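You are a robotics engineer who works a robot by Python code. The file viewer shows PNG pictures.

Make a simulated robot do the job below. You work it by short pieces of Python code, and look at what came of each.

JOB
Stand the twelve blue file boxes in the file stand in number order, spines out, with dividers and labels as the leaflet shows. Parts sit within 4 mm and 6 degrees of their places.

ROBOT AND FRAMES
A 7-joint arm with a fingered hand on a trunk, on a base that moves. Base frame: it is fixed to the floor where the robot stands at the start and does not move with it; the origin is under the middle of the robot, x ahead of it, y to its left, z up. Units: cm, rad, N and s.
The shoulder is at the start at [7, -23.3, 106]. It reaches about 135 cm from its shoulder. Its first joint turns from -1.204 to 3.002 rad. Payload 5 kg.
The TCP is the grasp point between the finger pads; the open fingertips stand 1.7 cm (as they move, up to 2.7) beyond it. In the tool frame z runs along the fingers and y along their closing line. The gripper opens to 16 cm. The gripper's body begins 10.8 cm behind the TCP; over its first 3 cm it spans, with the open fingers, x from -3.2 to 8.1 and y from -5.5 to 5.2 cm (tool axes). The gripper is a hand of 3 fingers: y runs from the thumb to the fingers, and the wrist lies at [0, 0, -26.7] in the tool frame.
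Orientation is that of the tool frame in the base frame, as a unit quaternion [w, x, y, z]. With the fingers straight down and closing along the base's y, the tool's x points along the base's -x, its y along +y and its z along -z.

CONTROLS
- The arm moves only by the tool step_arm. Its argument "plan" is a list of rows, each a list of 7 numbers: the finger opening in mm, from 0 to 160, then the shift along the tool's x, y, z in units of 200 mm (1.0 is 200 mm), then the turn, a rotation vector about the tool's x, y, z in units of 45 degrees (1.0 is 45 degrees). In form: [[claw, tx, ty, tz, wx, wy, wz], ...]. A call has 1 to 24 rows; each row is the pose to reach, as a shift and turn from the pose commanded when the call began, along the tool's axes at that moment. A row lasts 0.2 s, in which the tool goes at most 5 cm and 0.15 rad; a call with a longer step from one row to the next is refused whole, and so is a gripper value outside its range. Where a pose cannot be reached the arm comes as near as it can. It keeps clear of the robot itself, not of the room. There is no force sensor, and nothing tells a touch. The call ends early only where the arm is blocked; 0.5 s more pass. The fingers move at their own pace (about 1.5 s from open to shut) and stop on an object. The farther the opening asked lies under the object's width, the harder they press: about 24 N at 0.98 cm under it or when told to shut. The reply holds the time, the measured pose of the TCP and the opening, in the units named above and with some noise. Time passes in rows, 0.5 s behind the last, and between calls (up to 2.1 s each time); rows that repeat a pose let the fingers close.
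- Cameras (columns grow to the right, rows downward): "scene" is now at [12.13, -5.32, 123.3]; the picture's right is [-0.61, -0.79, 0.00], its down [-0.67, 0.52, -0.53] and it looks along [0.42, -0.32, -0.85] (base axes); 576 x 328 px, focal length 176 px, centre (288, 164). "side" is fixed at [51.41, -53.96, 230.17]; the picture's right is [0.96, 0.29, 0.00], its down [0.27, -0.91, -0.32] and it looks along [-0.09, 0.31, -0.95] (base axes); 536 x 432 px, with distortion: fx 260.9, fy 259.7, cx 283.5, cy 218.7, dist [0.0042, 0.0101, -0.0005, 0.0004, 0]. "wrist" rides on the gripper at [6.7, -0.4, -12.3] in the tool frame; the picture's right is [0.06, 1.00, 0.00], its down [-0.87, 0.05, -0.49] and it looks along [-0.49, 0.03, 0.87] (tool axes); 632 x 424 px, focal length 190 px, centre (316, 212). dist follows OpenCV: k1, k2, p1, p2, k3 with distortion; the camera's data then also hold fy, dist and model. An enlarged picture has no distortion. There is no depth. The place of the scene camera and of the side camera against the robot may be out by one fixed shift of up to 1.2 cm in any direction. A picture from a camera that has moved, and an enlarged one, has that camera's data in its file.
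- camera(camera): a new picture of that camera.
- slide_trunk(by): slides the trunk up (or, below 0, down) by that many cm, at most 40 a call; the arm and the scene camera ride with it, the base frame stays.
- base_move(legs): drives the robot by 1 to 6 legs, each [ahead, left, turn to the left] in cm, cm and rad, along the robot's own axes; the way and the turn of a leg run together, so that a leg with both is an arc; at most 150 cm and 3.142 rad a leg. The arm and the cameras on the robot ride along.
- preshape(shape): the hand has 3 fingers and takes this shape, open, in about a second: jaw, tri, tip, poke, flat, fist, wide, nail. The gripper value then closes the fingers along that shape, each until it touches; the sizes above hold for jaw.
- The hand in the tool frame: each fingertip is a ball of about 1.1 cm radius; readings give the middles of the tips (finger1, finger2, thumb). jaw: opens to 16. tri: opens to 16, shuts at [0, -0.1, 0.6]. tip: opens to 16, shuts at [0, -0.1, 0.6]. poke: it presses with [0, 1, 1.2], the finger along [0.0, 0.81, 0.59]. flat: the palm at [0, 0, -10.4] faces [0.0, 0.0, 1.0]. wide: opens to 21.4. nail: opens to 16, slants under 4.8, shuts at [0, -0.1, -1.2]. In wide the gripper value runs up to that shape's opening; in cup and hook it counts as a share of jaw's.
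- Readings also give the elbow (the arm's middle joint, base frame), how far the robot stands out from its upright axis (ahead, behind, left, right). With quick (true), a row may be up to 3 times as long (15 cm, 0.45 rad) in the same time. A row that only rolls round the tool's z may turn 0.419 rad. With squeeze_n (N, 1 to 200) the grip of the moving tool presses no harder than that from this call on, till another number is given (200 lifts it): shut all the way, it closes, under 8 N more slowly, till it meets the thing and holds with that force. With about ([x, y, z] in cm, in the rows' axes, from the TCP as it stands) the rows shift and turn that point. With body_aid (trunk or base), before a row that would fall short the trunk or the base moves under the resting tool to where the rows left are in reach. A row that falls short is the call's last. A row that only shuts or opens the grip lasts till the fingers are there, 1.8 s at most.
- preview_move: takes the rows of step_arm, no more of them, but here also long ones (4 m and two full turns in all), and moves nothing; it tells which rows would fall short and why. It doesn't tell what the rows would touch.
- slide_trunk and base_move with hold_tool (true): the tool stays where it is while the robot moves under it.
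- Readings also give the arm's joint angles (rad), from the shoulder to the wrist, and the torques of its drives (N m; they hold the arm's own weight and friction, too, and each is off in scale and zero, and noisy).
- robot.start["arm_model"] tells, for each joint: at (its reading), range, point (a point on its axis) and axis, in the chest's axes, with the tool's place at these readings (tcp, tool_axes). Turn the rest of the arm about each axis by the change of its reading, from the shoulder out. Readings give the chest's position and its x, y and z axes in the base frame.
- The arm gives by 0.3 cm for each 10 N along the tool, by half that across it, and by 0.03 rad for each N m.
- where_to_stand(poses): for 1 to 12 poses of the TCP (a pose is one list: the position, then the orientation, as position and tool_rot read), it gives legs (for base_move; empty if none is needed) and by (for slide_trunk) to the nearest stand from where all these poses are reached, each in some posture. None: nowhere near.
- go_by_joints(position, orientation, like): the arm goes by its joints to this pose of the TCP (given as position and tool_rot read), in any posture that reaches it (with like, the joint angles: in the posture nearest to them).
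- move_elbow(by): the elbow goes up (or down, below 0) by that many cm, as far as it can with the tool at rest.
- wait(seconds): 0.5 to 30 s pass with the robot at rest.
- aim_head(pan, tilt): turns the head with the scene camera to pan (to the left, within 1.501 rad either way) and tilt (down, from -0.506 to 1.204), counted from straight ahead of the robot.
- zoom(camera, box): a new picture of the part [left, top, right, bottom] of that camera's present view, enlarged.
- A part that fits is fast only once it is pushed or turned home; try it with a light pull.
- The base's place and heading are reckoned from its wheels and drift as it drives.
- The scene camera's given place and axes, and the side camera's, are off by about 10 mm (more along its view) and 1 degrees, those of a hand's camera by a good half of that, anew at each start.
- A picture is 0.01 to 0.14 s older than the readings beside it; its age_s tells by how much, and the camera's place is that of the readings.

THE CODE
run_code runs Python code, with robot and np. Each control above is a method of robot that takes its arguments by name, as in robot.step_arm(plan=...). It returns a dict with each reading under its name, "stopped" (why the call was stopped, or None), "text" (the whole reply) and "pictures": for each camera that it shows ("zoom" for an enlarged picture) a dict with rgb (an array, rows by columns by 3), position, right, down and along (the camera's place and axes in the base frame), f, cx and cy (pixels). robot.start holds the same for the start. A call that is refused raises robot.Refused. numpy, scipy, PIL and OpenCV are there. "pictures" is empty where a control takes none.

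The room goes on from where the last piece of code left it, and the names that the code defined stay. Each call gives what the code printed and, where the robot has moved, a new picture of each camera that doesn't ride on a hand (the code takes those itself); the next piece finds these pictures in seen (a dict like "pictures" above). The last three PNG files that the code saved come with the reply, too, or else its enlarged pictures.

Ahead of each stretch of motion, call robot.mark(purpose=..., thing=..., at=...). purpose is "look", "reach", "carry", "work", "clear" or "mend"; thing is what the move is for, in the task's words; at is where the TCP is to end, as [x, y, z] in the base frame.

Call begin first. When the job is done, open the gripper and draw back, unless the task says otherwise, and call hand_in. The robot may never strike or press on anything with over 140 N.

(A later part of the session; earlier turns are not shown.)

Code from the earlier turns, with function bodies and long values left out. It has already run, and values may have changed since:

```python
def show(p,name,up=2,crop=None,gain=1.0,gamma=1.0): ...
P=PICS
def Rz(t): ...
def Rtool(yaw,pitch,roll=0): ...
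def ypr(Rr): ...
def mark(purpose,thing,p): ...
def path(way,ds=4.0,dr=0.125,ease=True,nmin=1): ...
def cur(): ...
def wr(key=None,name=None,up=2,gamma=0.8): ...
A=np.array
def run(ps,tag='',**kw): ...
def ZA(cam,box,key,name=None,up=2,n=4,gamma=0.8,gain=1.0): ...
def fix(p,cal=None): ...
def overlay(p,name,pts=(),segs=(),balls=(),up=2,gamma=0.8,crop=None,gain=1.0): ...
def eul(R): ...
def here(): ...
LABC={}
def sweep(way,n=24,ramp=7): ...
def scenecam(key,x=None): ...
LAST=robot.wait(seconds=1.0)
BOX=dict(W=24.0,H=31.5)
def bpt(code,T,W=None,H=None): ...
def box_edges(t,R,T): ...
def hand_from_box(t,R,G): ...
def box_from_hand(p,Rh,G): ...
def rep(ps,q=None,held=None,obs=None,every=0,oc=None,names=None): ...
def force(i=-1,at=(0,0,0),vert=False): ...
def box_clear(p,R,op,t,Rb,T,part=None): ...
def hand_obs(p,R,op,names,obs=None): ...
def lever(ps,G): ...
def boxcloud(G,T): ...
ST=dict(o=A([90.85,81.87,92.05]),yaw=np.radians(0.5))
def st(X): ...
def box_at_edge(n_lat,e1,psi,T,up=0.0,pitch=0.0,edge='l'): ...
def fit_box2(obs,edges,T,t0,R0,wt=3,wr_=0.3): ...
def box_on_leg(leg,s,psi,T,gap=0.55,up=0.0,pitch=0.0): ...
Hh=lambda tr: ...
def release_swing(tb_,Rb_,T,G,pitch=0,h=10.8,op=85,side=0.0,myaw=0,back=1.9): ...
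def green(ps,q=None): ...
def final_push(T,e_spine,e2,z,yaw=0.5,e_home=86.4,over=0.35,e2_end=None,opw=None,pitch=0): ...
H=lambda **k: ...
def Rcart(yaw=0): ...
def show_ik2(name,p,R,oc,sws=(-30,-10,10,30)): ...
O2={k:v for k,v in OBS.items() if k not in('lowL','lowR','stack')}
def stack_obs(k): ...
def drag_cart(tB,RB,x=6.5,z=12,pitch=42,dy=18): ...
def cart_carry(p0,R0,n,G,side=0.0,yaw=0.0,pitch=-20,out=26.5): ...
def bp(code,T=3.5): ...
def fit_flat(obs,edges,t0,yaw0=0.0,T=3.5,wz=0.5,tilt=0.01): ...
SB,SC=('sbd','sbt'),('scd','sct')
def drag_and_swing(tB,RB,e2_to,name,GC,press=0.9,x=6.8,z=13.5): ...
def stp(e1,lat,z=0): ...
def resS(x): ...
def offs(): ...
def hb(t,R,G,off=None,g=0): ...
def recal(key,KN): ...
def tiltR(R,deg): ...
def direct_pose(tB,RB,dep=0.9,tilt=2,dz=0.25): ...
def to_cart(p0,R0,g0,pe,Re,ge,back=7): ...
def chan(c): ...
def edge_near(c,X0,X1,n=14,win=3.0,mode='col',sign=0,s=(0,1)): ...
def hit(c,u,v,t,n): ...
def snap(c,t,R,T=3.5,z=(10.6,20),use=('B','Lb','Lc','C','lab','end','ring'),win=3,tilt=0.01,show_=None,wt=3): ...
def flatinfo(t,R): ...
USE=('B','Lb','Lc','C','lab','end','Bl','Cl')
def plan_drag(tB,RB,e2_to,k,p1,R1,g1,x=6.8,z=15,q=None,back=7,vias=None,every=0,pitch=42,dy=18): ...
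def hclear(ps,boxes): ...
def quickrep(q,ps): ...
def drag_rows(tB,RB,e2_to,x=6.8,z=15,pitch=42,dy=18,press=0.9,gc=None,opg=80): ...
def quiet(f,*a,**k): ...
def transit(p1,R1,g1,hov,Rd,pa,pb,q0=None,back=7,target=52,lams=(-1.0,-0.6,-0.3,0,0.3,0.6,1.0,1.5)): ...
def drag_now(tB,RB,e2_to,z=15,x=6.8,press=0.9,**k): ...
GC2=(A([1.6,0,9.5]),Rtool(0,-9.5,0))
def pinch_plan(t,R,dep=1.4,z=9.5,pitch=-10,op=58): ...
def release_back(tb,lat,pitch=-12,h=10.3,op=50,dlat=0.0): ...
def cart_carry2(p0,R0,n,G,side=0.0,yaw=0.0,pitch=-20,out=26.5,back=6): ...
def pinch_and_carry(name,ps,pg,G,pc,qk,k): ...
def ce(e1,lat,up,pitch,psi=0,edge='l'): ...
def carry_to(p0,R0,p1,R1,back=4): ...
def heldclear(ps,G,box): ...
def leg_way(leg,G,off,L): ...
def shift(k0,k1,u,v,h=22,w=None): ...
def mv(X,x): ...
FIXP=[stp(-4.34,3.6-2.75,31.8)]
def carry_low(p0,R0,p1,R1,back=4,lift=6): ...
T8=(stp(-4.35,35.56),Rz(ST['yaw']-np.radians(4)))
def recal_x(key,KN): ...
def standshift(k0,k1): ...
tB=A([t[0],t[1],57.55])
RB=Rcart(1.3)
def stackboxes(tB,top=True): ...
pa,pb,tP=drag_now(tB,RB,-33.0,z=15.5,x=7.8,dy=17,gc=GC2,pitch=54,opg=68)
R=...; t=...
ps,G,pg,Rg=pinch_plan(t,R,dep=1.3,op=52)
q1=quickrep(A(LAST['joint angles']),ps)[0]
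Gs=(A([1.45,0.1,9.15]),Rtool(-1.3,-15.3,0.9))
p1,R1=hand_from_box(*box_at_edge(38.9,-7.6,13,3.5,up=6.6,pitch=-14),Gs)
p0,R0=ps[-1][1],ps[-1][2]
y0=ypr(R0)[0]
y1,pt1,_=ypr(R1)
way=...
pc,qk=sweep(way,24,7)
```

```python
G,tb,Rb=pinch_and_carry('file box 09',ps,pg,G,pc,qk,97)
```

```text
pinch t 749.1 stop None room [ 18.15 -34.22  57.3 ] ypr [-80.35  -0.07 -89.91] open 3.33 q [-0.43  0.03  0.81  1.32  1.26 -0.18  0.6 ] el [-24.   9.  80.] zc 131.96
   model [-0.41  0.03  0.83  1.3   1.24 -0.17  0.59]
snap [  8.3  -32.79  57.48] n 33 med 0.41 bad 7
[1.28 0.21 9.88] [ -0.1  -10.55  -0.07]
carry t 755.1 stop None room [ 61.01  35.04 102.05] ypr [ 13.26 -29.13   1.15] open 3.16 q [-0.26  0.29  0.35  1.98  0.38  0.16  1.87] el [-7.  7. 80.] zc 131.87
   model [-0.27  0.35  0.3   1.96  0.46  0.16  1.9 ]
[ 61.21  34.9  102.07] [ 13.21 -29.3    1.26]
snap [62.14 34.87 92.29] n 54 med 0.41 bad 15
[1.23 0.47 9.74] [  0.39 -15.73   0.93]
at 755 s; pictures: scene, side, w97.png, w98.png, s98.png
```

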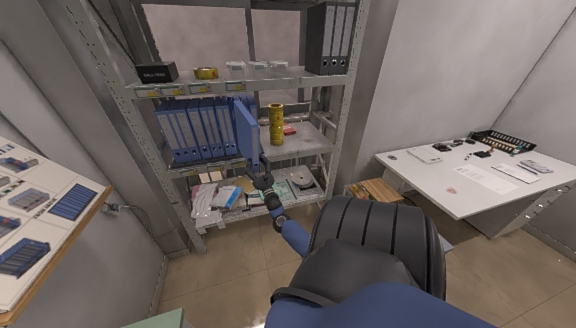

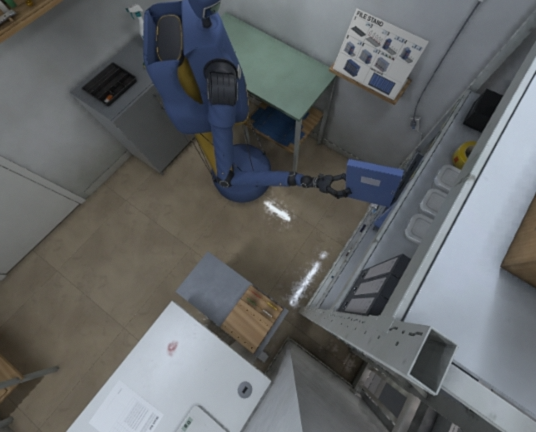

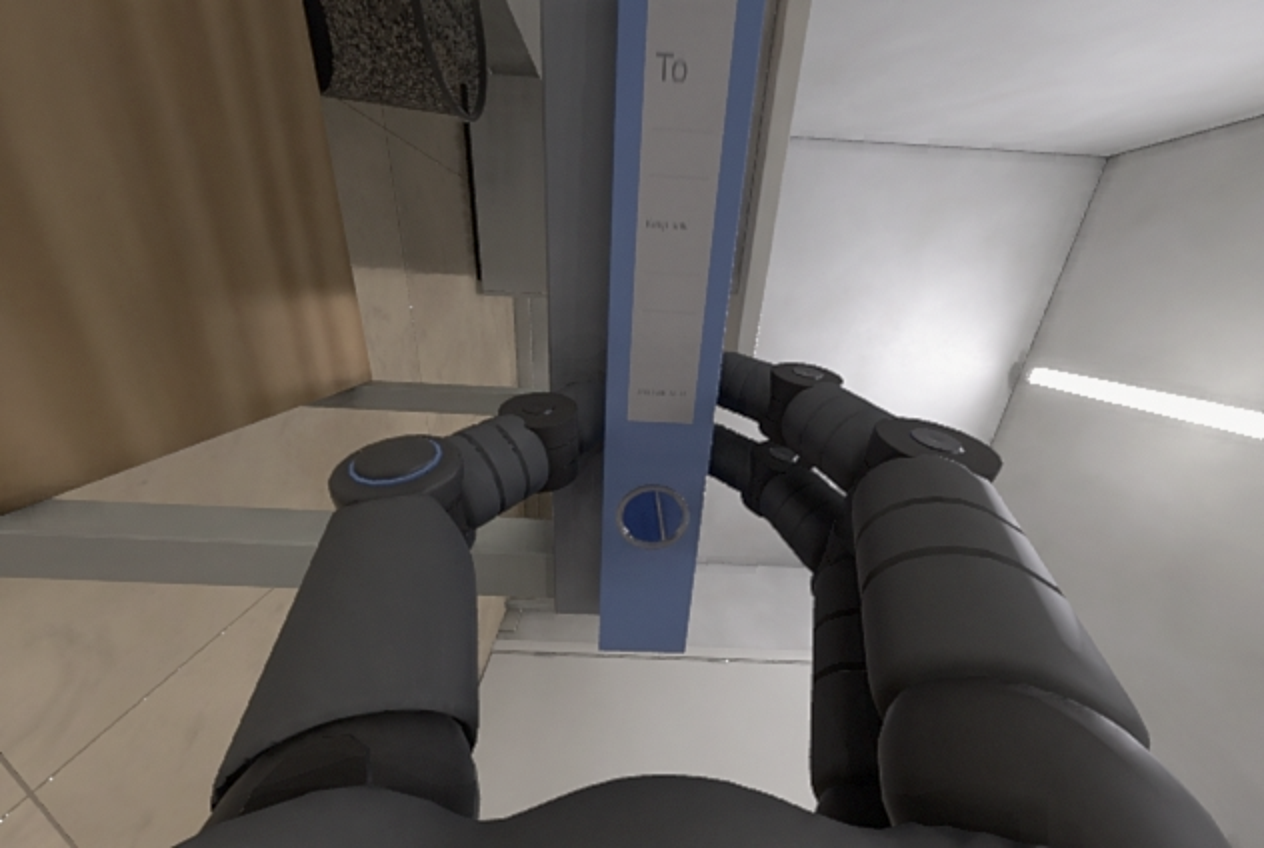

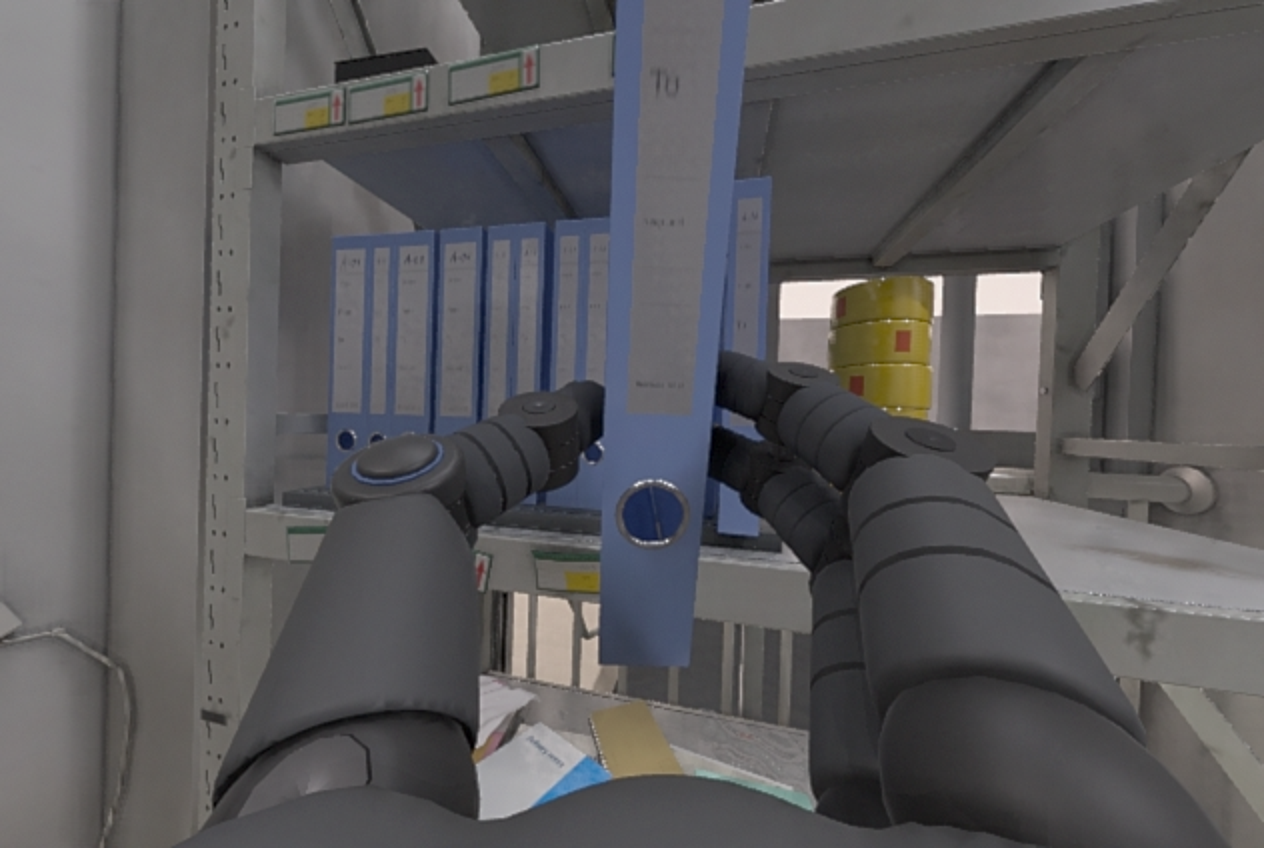

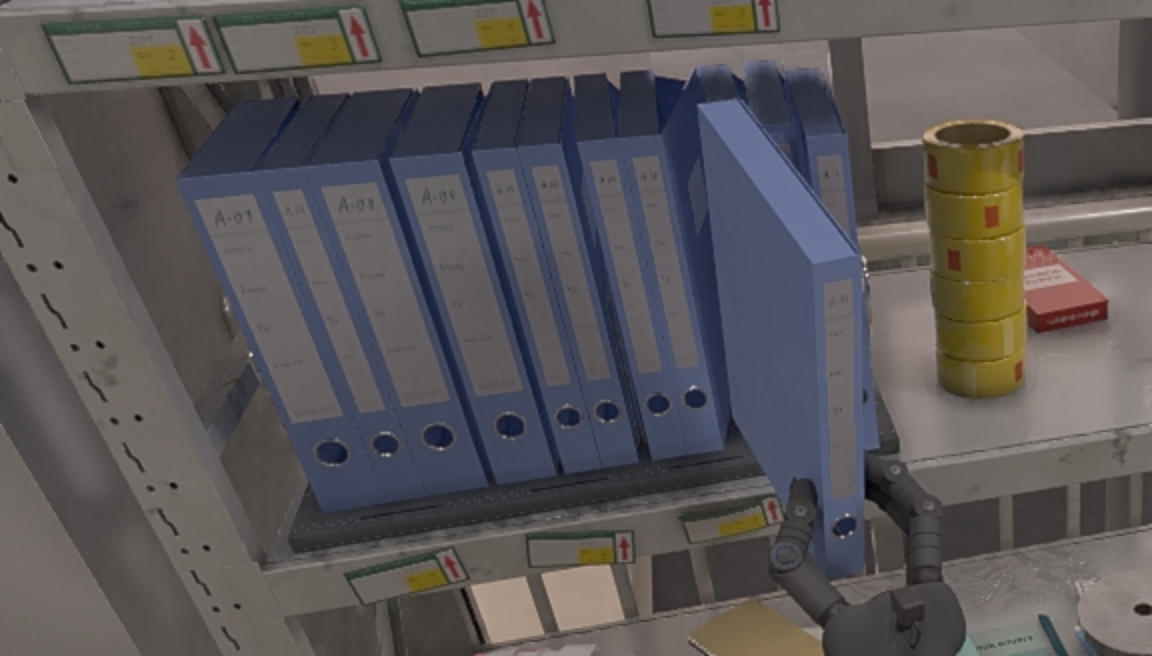

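```python
ZA('scene',[237,125,257,138],'zz','zz.png',up=1); ZA('scene',[215,128,255,150],'z98','z98.png')
cw=fix(P['w98']); ph,Rh=cur()
xs=recal_x('s98',[(FIXP[0],178,180),(stp(-4.34,0.85),321,511),(stp(-4.35,37.8),723,449),(stp(-4.35,30.8),650,459)]); cs=scenecam('s98',xs); cz=scenecam('z98',xs)
tb,Rb=fit_box2([(cw,'scd',689,666),(cw,'sbd',598,665),(cs,'obd',733,419),(cs,'obt',697,104),(cs,'oct',738,99),(cs,'sbt',812,266),(cs,'sct',860,254),(cs,'scd',865,571)],[(cw,SC,750,0),(cw,SB,617,0),(cw,SB,606,330),(cw,SC,721,310)],3.5,tb,Rb,wt=0.3,wr_=0.1)
print((ph-tb)@Rb, ypr(Rb.T@Rh), st(tb+Rb@bpt('obt',3.5)),st(tb+Rb@bpt('obd',3.5)))
overlay(cz,'o98.png',segs=box_edges(tb,Rb,3.5)+[(stp(-4.4,37.8,0),stp(-4.4,37.8,30)),(stp(-4.4,30.8,0),stp(-4.4,30.8,30))])
```

```text
fit [61.45 34.77 92.72] st [-30.46 -46.07   0.67] [ 14.21 -11.67   0.22] res 2.6
[1.53 0.41 9.21] [ -0.79 -17.46   0.72] [-14.16 -40.77  36.68] [ -7.91 -39.25   5.54]
at 755 s; pictures: zz.png, z98.png, o98.png
```

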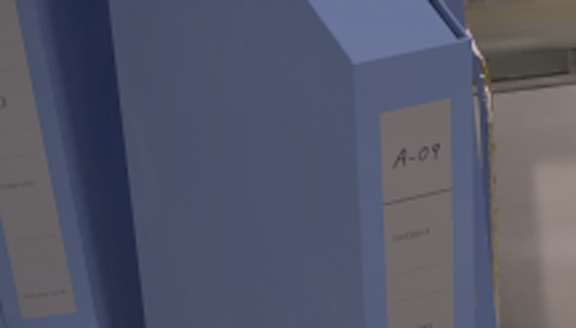

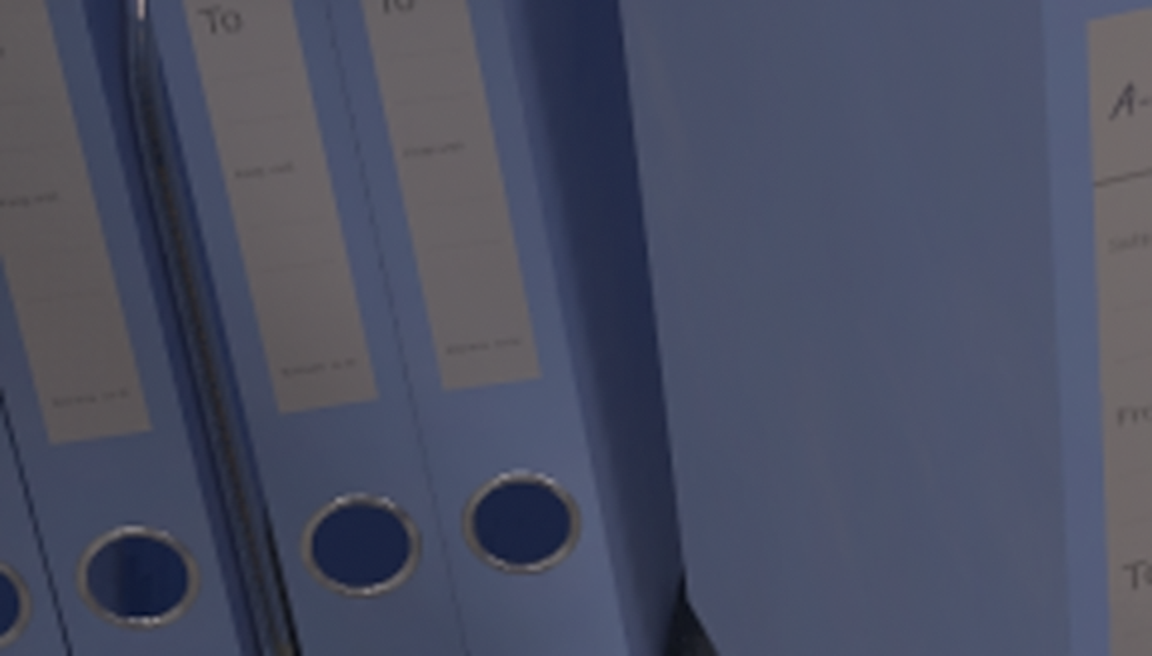

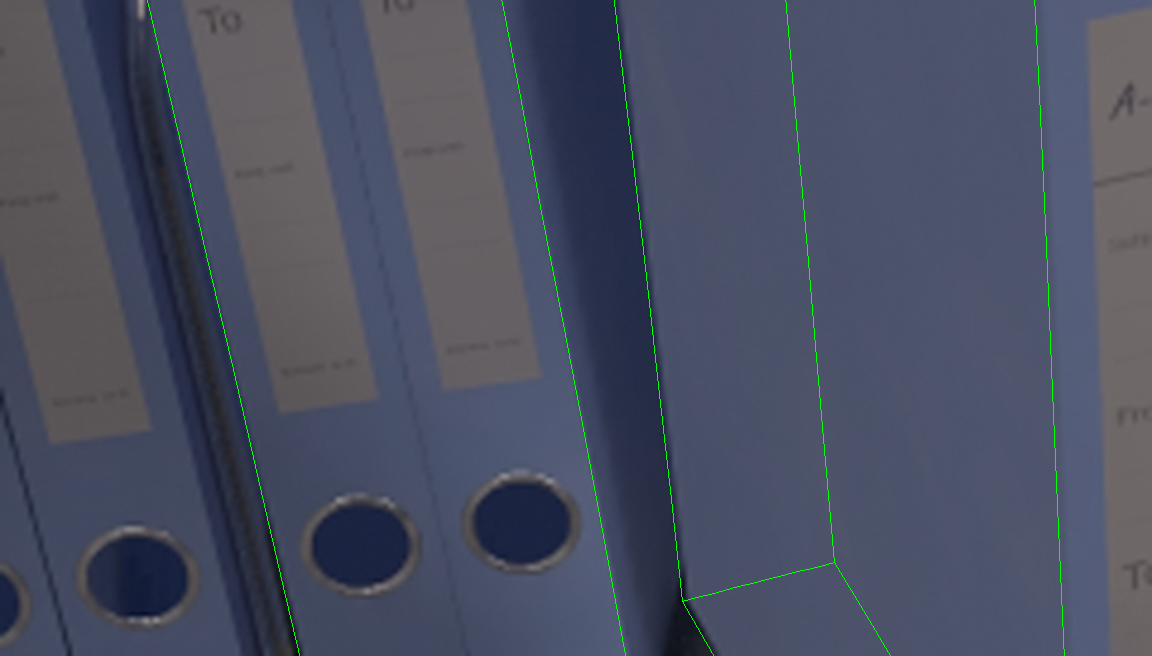

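```python
G=(A([1.42,0.42,9.25]),Rtool(-0.75,-17.5,0.75)); off=offs(); print(off[0],eul(off[1]))
W=[here(),ce(-4.9,38.35,4.7,-11.3,12.8),ce(-3.3,37.95,4.3,-11,13.5),ce(-2.0,37.6,3.9,-10.7,14.5)]+leg_way(42,G,off,[(0.1,15,0.85,3.5,-10.3),(1.5,13,0.6,3.3,-10)])
ps=path(W,ds=0.95,dr=0.04)
for g,p,R in ps:
    t,Rb_=box_from_hand(p-off[0],off[1].T@R,G); print(st(t),st(t+Rb_@bpt('obd',3.5)),st(t+Rb_@bpt('ocd',3.5)),eul(Rb_).round(1))
mark('carry','file box 09',ps[-1][1])
run(ps,'leg09')
print(force(-1)); wr('w99'); wr('w99')
cw=fix(P['w99']); ph,Rh=cur()
tb,Rb=snap(cw,*box_from_hand(ph,Rh,G),use=('Lb','Lc','lab','end','Cl','Bl'),win=5,tilt=0.03); print((ph-tb)@Rb, ypr(Rb.T@Rh),st(tb),eul(Rb))
ZA('scene',[145,85,285,185],'s99','s99.png'); standshift('s98','s99')
```

```text
[ 0.2  -0.13  0.02] [-0.   -0.14  0.13]
[-29.93 -45.9    0.54] [ -7.37 -39.08   5.37] [ -6.6  -42.49   5.36] [ 14.2 -11.6   0.2]
[-29.08 -45.6    0.33] [ -6.51 -38.75   5.12] [ -5.74 -42.16   5.11] [ 14.3 -11.5   0.1]
[-28.19 -45.38   0.14] [ -5.63 -38.49   4.88] [ -4.85 -41.91   4.88] [ 14.4 -11.4   0. ]
[-27.29 -45.25  -0.04] [ -4.73 -38.3    4.65] [ -3.95 -41.71   4.65] [ 14.5 -11.3  -0. ]
[-26.38 -45.16  -0.18] [ -3.86 -38.06   4.44] [ -3.05 -41.46   4.44] [ 14.9 -11.1  -0. ]
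[-25.47 -45.16  -0.34] [ -2.99 -37.87   4.21] [ -2.16 -41.27   4.21] [ 15.4 -10.9  -0. ]
[-24.56 -45.19  -0.52] [ -2.16 -37.64   3.95] [ -1.29 -41.03   3.95] [ 16.  -10.7  -0. ]
[-23.73 -45.46  -0.73] [ -1.36 -37.73   3.62] [ -0.47 -41.12   3.62] [ 16.5 -10.4  -0. ]
[-22.88 -45.45  -0.83] [ -0.41 -37.94   3.41] [  0.45 -41.34   3.41] [ 15.9 -10.2   0. ]
[-22.32 -44.98  -0.86] [  0.26 -37.82   3.33] [  1.07 -41.22   3.33] [ 15.  -10.1   0. ]
[-22.1  -44.69  -0.87] [  0.54 -37.67   3.3 ] [  1.33 -41.08   3.3 ] [ 14.6 -10.    0. ]
leg09 t 757.8 stop None room [ 69.51  36.61 100.68] ypr [ 13.65 -27.4    0.73] open 3.15 q [-0.13  0.36  0.34  1.81  0.35  0.15  1.89] el [ 0. 10. 80.] zc 131.86
   model [-0.12  0.36  0.34  1.8   0.35  0.16  1.9 ]
(array([-6.4, -1.9, -2.1]), array([2.2, 0.9, 1. ]), array([ 4.8, -0.2,  0.4, -0.3, -0.2, -0.3,  0.2]))
snap [69.86 36.38 91.18] n 36 med 0.22 bad 6
[1.2  0.34 9.42] [  1.31 -18.37   0.7 ] [-22.02 -44.7   -0.87] [12.33 -9.03  0.23]
shelfL (array([-0.3, -0.1]), 0.99); shelfR (array([-0.8,  0.1]), 0.95); cornerL (array([-0.7, -0.1]), 0.97); cornerR (array([ 0. , -0.4]), 0.97); ring1 (array([-0.3, -0.2]), 0.9); ring4 (array([-0.1, -0.2]), 0.89); ring10 (array([ 0.8, -3.2]), 0.6);
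at 758 s; pictures: scene, side, s99.png
```

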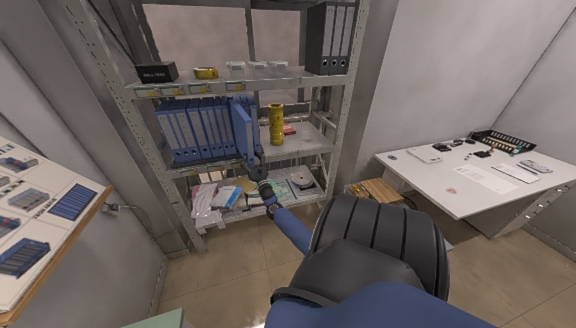

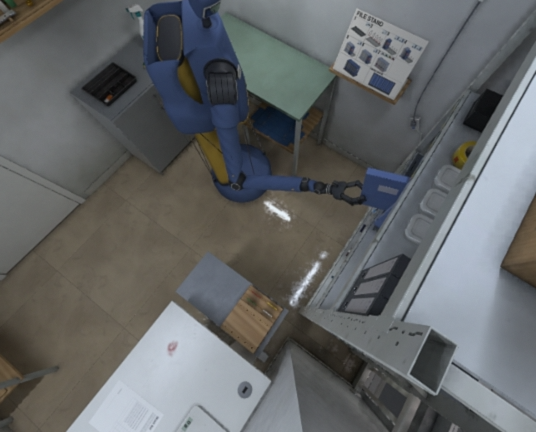

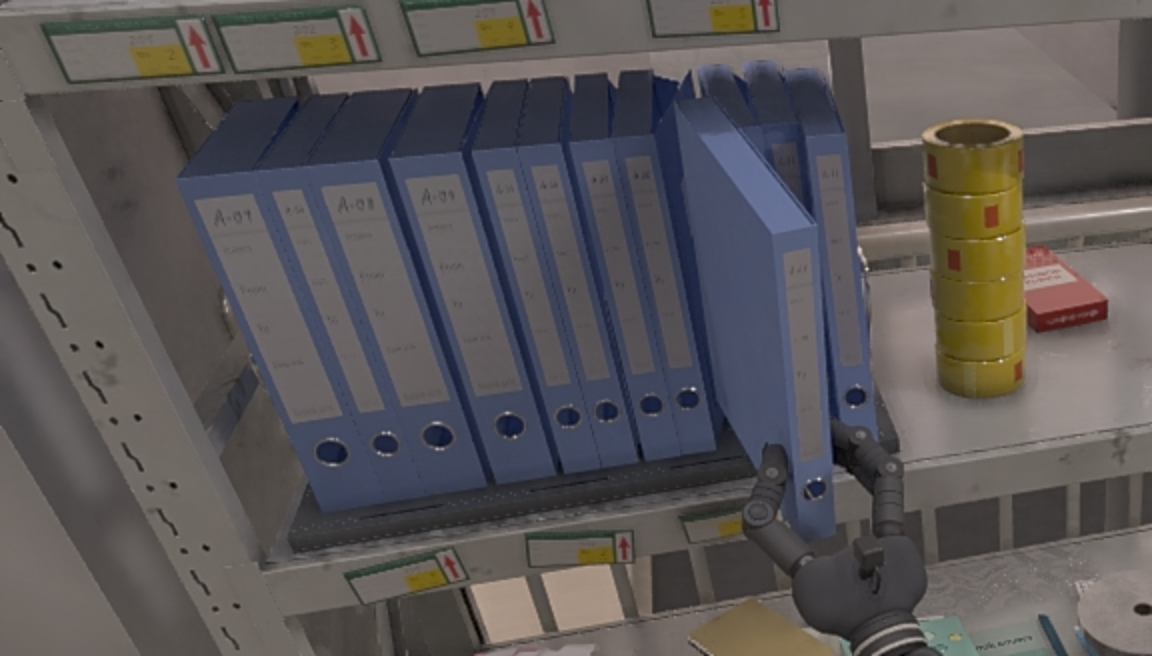

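```python
G=(A([1.35,0.4,9.25]),Rtool(-0.5,-18.0,0.7))
W=[here()]+leg_way(42,G,off,[(2.3,8.5,0.55,3.15,-9.3),(3.7,4,0.5,2.8,-8),(6.5,1.8,0.45,2.1,-5.5),(10,1.3,0.38,1.3,-3.2),(13.5,1.3,0.35,0.5,-1.3),(16.05,1.3,0.33,-0.1,0)])
ps=path(W,ds=1.5,dr=0.045)
rep(ps,held=boxcloud(G,3.5),obs=O2,names=['up','mid','tray'])
T10=(stp(-4.35,44.2),Rz(ST['yaw'])); T12=(stp(-8.3,51.7),Rz(ST['yaw']))
print([box_clear(ps[-1][1]-off[0],ps[-1][2],op,*T_,3.5) for op in (3.1,4.8) for T_ in (T8,T10,T12)],[box_clear(p-off[0],R,3.1,*T12,3.5) for g,p,R in ps])
mark('carry','file box 09',ps[-1][1])
run(ps,'in09')
print(force(-1)); wr('w100'); wr('w100','w100.png')
cw=fix(P['w100']); ph,Rh=cur()
tb,Rb=snap(cw,*box_from_hand(ph,Rh,G),use=('Lb','Lc','lab','end'),win=5,tilt=0.03); print((ph-tb)@Rb, ypr(Rb.T@Rh),st(tb),eul(Rb))
ZA('scene',[145,85,285,185],'s100','s100.png'); standshift('s98','s100')
```

```text
rows 14 q [ 0.22  0.35  0.28  1.54  0.41 -0.04  1.72] sw 15 marg 0.68 j2 err 0.00 body 9.8 green 32.4 arm 15.0 mid hand -0.9 b8 [13, 1]
    {'up': 6.3, 'mid': 1.8, 'tray': 0.0}
[0.63, 0.13, 4.15, 0.7, 0.11, 3.63] [11.72, 11.74, 11.65, 11.32, 10.52, 9.64, 8.72, 7.8, 6.78, 5.87, 5.16, 4.68, 4.32, 4.15]
in09 t 761.1 stop None room [ 85.29  41.82 101.26] ypr [  2.07 -18.38   0.77] open 3.1 q [ 0.22  0.34  0.29  1.55  0.41 -0.04  1.71] el [13. 23. 82.] zc 131.94
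   model [ 0.22  0.35  0.28  1.54  0.41 -0.04  1.72]
(array([-5.9,  1.5, -1.6]), array([2.6, 0.8, 0.9]), array([ 2.7,  2.4,  2.3, -1.3,  0.6, -0. , -0.1]))
snap [84.36 41.52 91.88] n 22 med 0.15 bad 2
[1.18 0.35 9.35] [  1.17 -16.84   0.38] [ -7.37 -39.98  -0.17] [ 1.01 -1.53  0.4 ]
shelfL (array([ 0.5, -1.1]), 0.95); shelfR (array([-1.1,  0.1]), 0.94); cornerL (array([ 0.1, -1.2]), 0.9); cornerR (array([ 1.4, -1.1]), 0.98); ring1 (array([ 1.2, -1.4]), 0.8); ring4 (array([ 0.8, -1.6]), 0.85); ring10 (array([-0.3, -5.3]), 0.56);
at 761 s; pictures: scene, side, w100.png, s100.png
```

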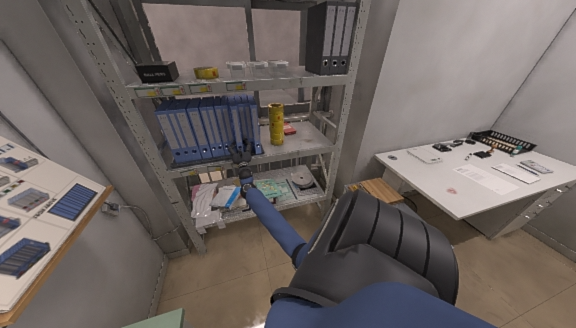

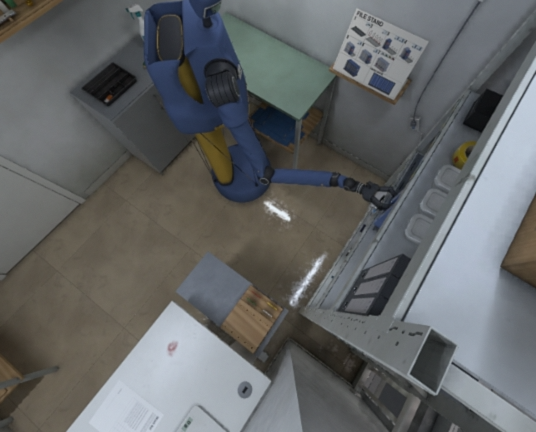

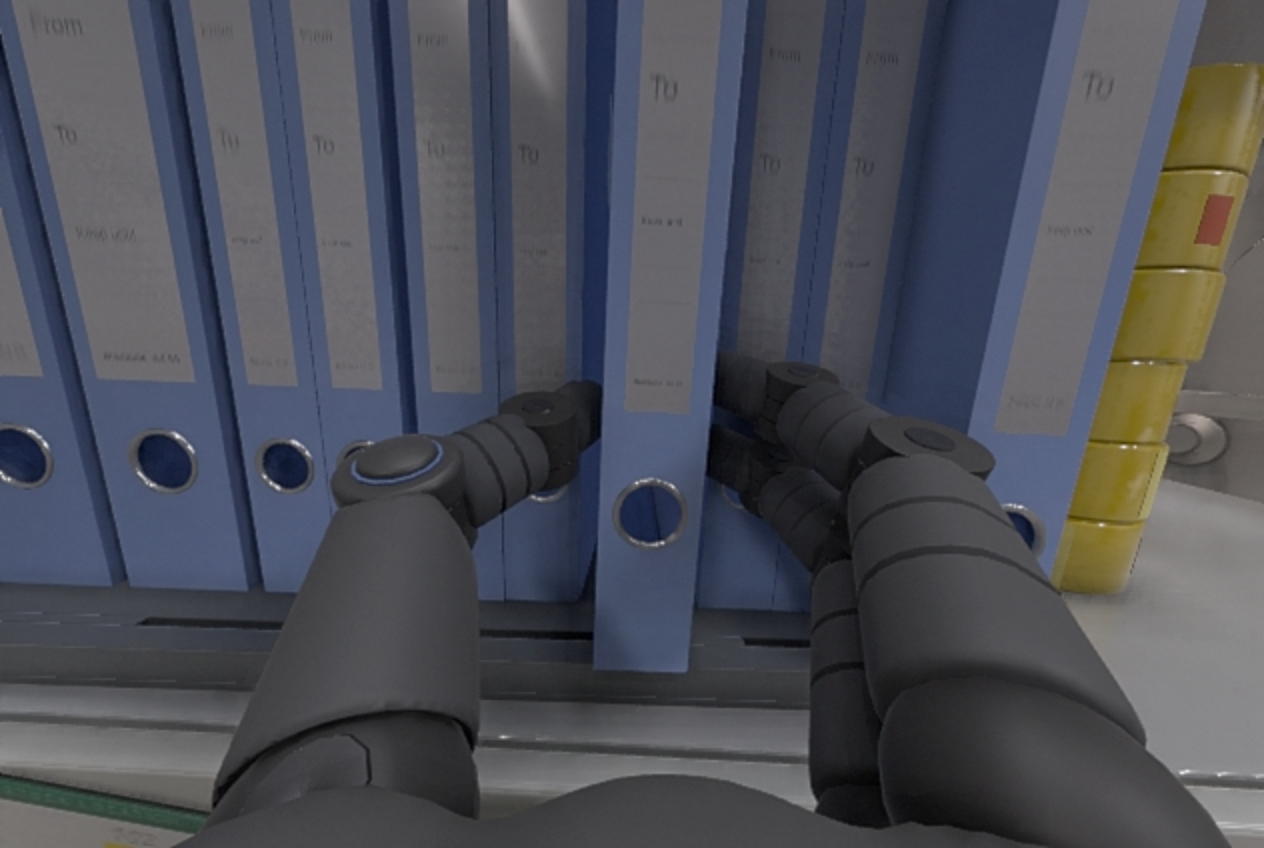

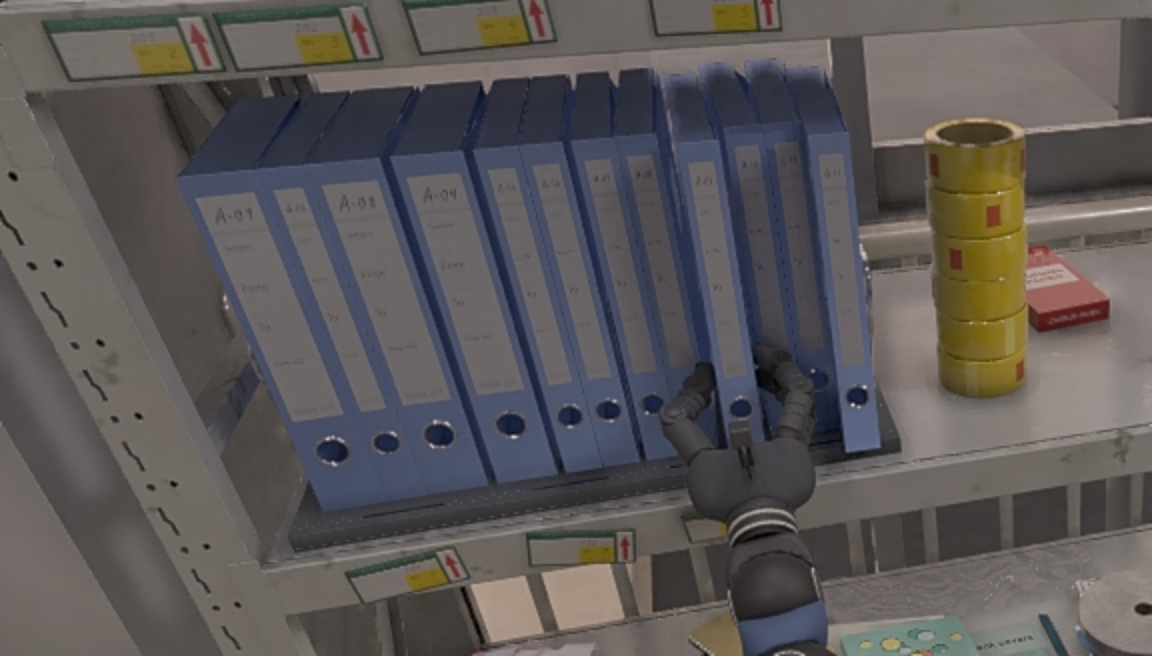

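```python
ZA('scene',[163,92,203,114],'zt1','zt1.png',n=6); ZA('scene',[190,90,230,112],'zt2','zt2.png',n=6); ZA('scene',[213,88,253,110],'zt3','zt3.png',n=6)
```

```text
at 761 s; pictures: zt1.png, zt2.png, zt3.png
```

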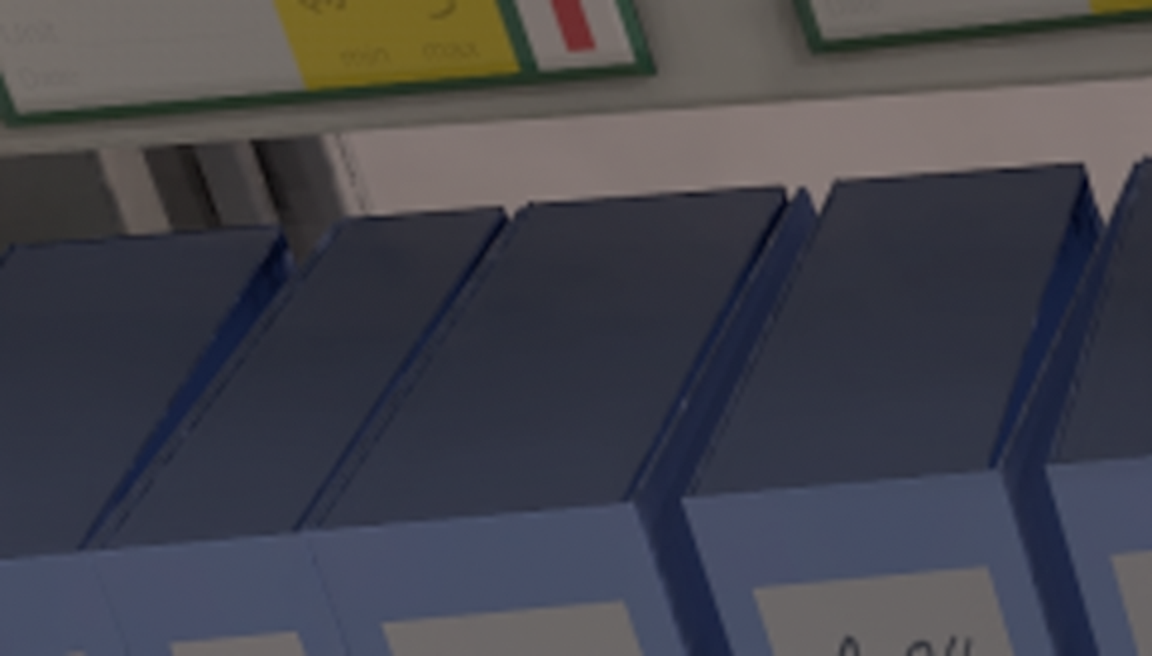

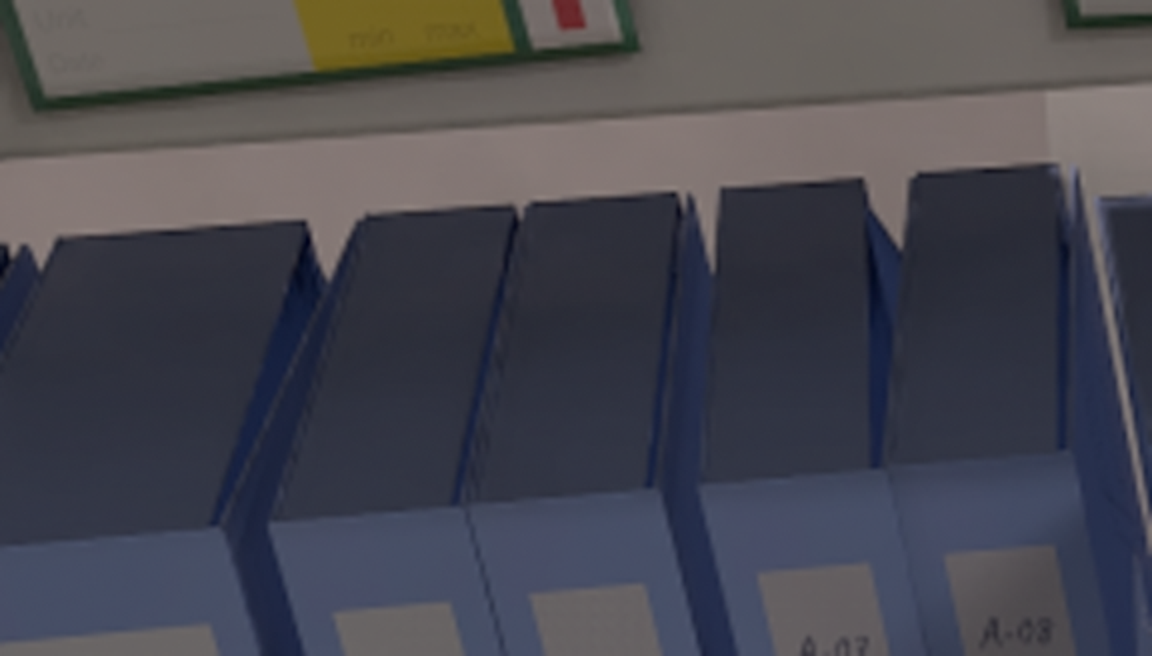

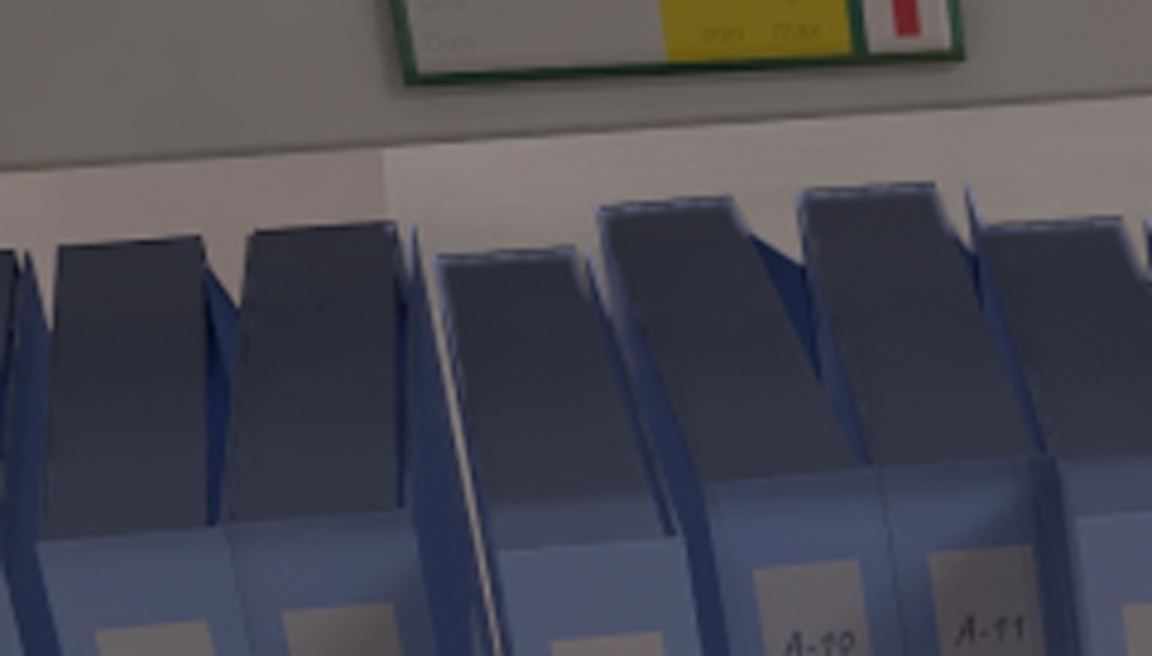

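```python
import inspect
ZA('scene',[145,85,285,185],'s101','s101.png',up=2)
wr('w101'); wr('w101','w101.png')
print(here()[0],here()[1],ypr(here()[2])); print(st(cur()[0]), offs()[0]); print(BOX)
print({k:v for k,v in LAST.items() if k not in('pictures','text')})
for k in ['b1','b10','b8','b12','tray','rack','cart','d1','d2','d3','d4','d5']: print(k,O2[k])
print(LABC)
```

```text
0.0 [ 85.27  41.72 101.22] [  2.4  -18.14   0.83]
[ -6.44 -39.7    9.21] [-0.02 -0.11 -0.04]
{'W': 24.0, 'H': 31.8}
{'stopped': None, 'time_s': 761.1, 'position': [94.04, 13.42, 101.26], 'tool_rot': [0.107, 0.579, -0.085, 0.804], 'opening': 3.1, 'shape': 'jaw', 'fingertips': [[1.52, 2.89, 0.58], [-1.49, 2.9, 0.48], [-0.04, -2.22, 0.43]], 'joint angles': [0.22, 0.344, 0.288, 1.55, 0.414, -0.04, 1.71], 'joint torques': [23.34, 34.88, 4.25, 13.85, 1.2, 1.22, -0.24], 'elbow': [19.26, 17.56, 81.6], "joints allow a turn about the tool's z of": [2.618, -5.411], 'trunk travel left (down, up)': [-71.0, 23.0], 'robot x, y, heading': [-19.21, 46.93, 0.446], 'stands out': [91.1, 28.0, 28.0, 84.0], 'chest position': [-18.47, 46.64, 131.94], 'chest axes': [[0.9024, 0.431, -0.0034], [-0.431, 0.9024, 0.0045], [0.005, -0.0026, 1.0]], 'head pan, tilt': [-1.051, 0.599]}
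b1 ([86.2, 56.3, 92], [110.5, 81.7, 124])
b10 ([87, 31.8, 92], [111, 39.3, 124])
b8 ([86.2, 44.5, 92], [110, 51.5, 124])
b12 ([83.5, 27.5, 92], [110, 32, 124])
tray ([82.9, 26, 90.3], [112, 83.3, 92.05])
rack ([44, -66, 57], [68, -37, 61.6])
cart ([6, -67, 0], [72.5, -35.9, 55.9])
d1 ([90.4, 80.7, 91], [106.2, 82.3, 108.2])
d2 ([90.6, 64.8, 91], [106.4, 66.4, 108.2])
d3 ([90.6, 51.2, 91], [106.4, 52.4, 108.2])
d4 ([90.8, 39.3, 91], [106.6, 40.6, 108.2])
d5 ([90.8, 27.3, 91], [106.6, 28.6, 108.2])
{'red': (array([ 46.57, -40.06,  61.3 ]), array([ 53.61, -39.85,  61.3 ])), 'green': (array([ 46.52, -45.02,  61.3 ]), array([ 53.63, -44.93,  61.3 ])), 'yellow': (array([ 58.51, -40.01,  61.3 ]), array([ 65.48, -39.86,  61.3 ])), 'white': (array([ 58.51, -44.75,  61.3 ]), array([ 65.51, -44.67,  61.3 ]))}
at 761 s; pictures: s101.png, w101.png
```

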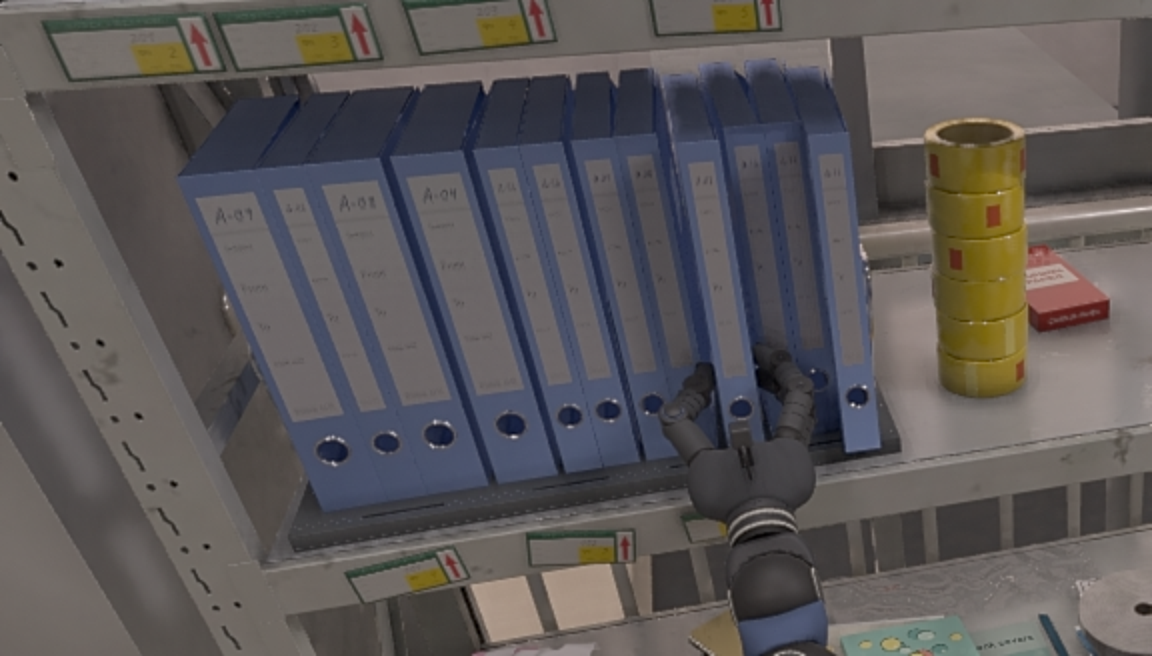

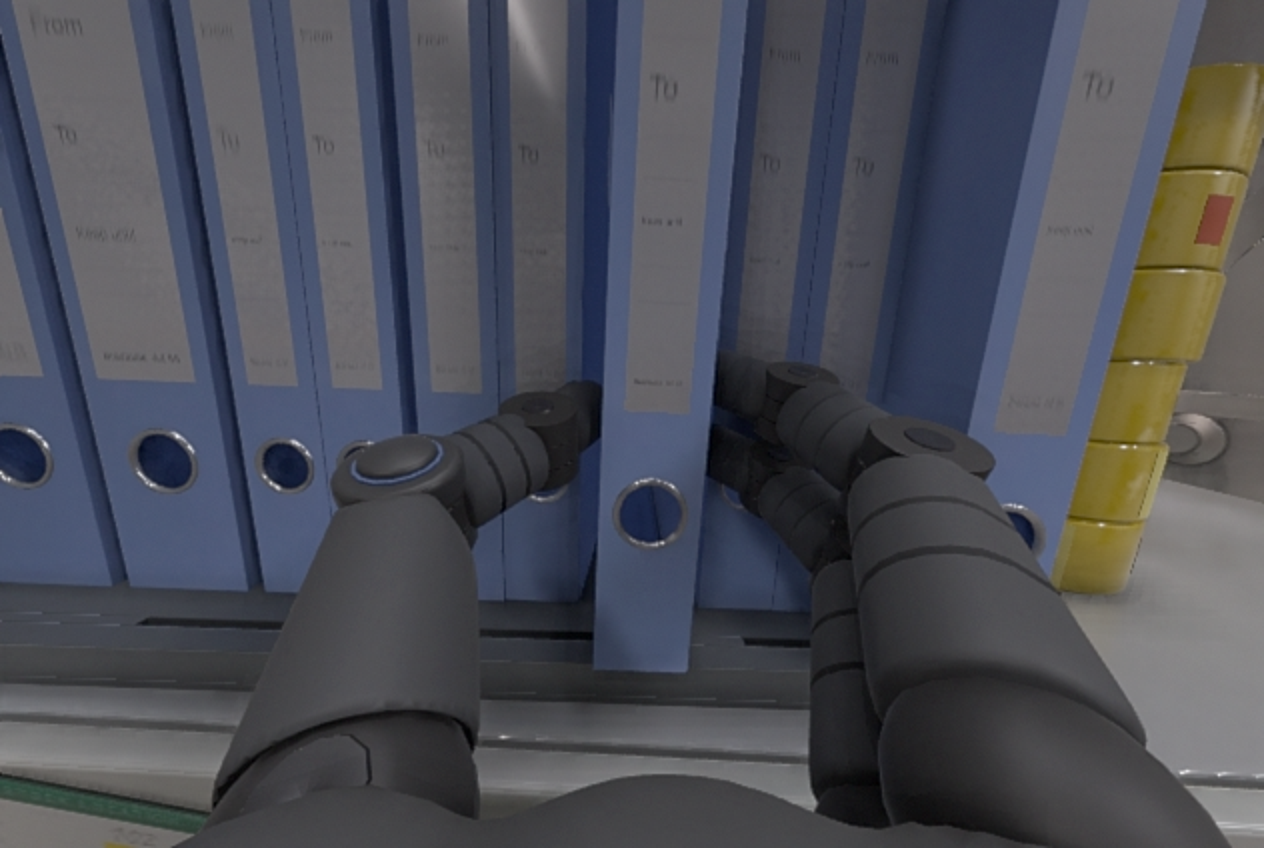

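```python
for k in ['leaftop','leaf2','leaf3']:
    show(P[k],k+'_r.png',2,gamma=0.8)
```

```text
at 761 s; pictures: leaftop_r.png, leaf2_r.png, leaf3_r.png
```

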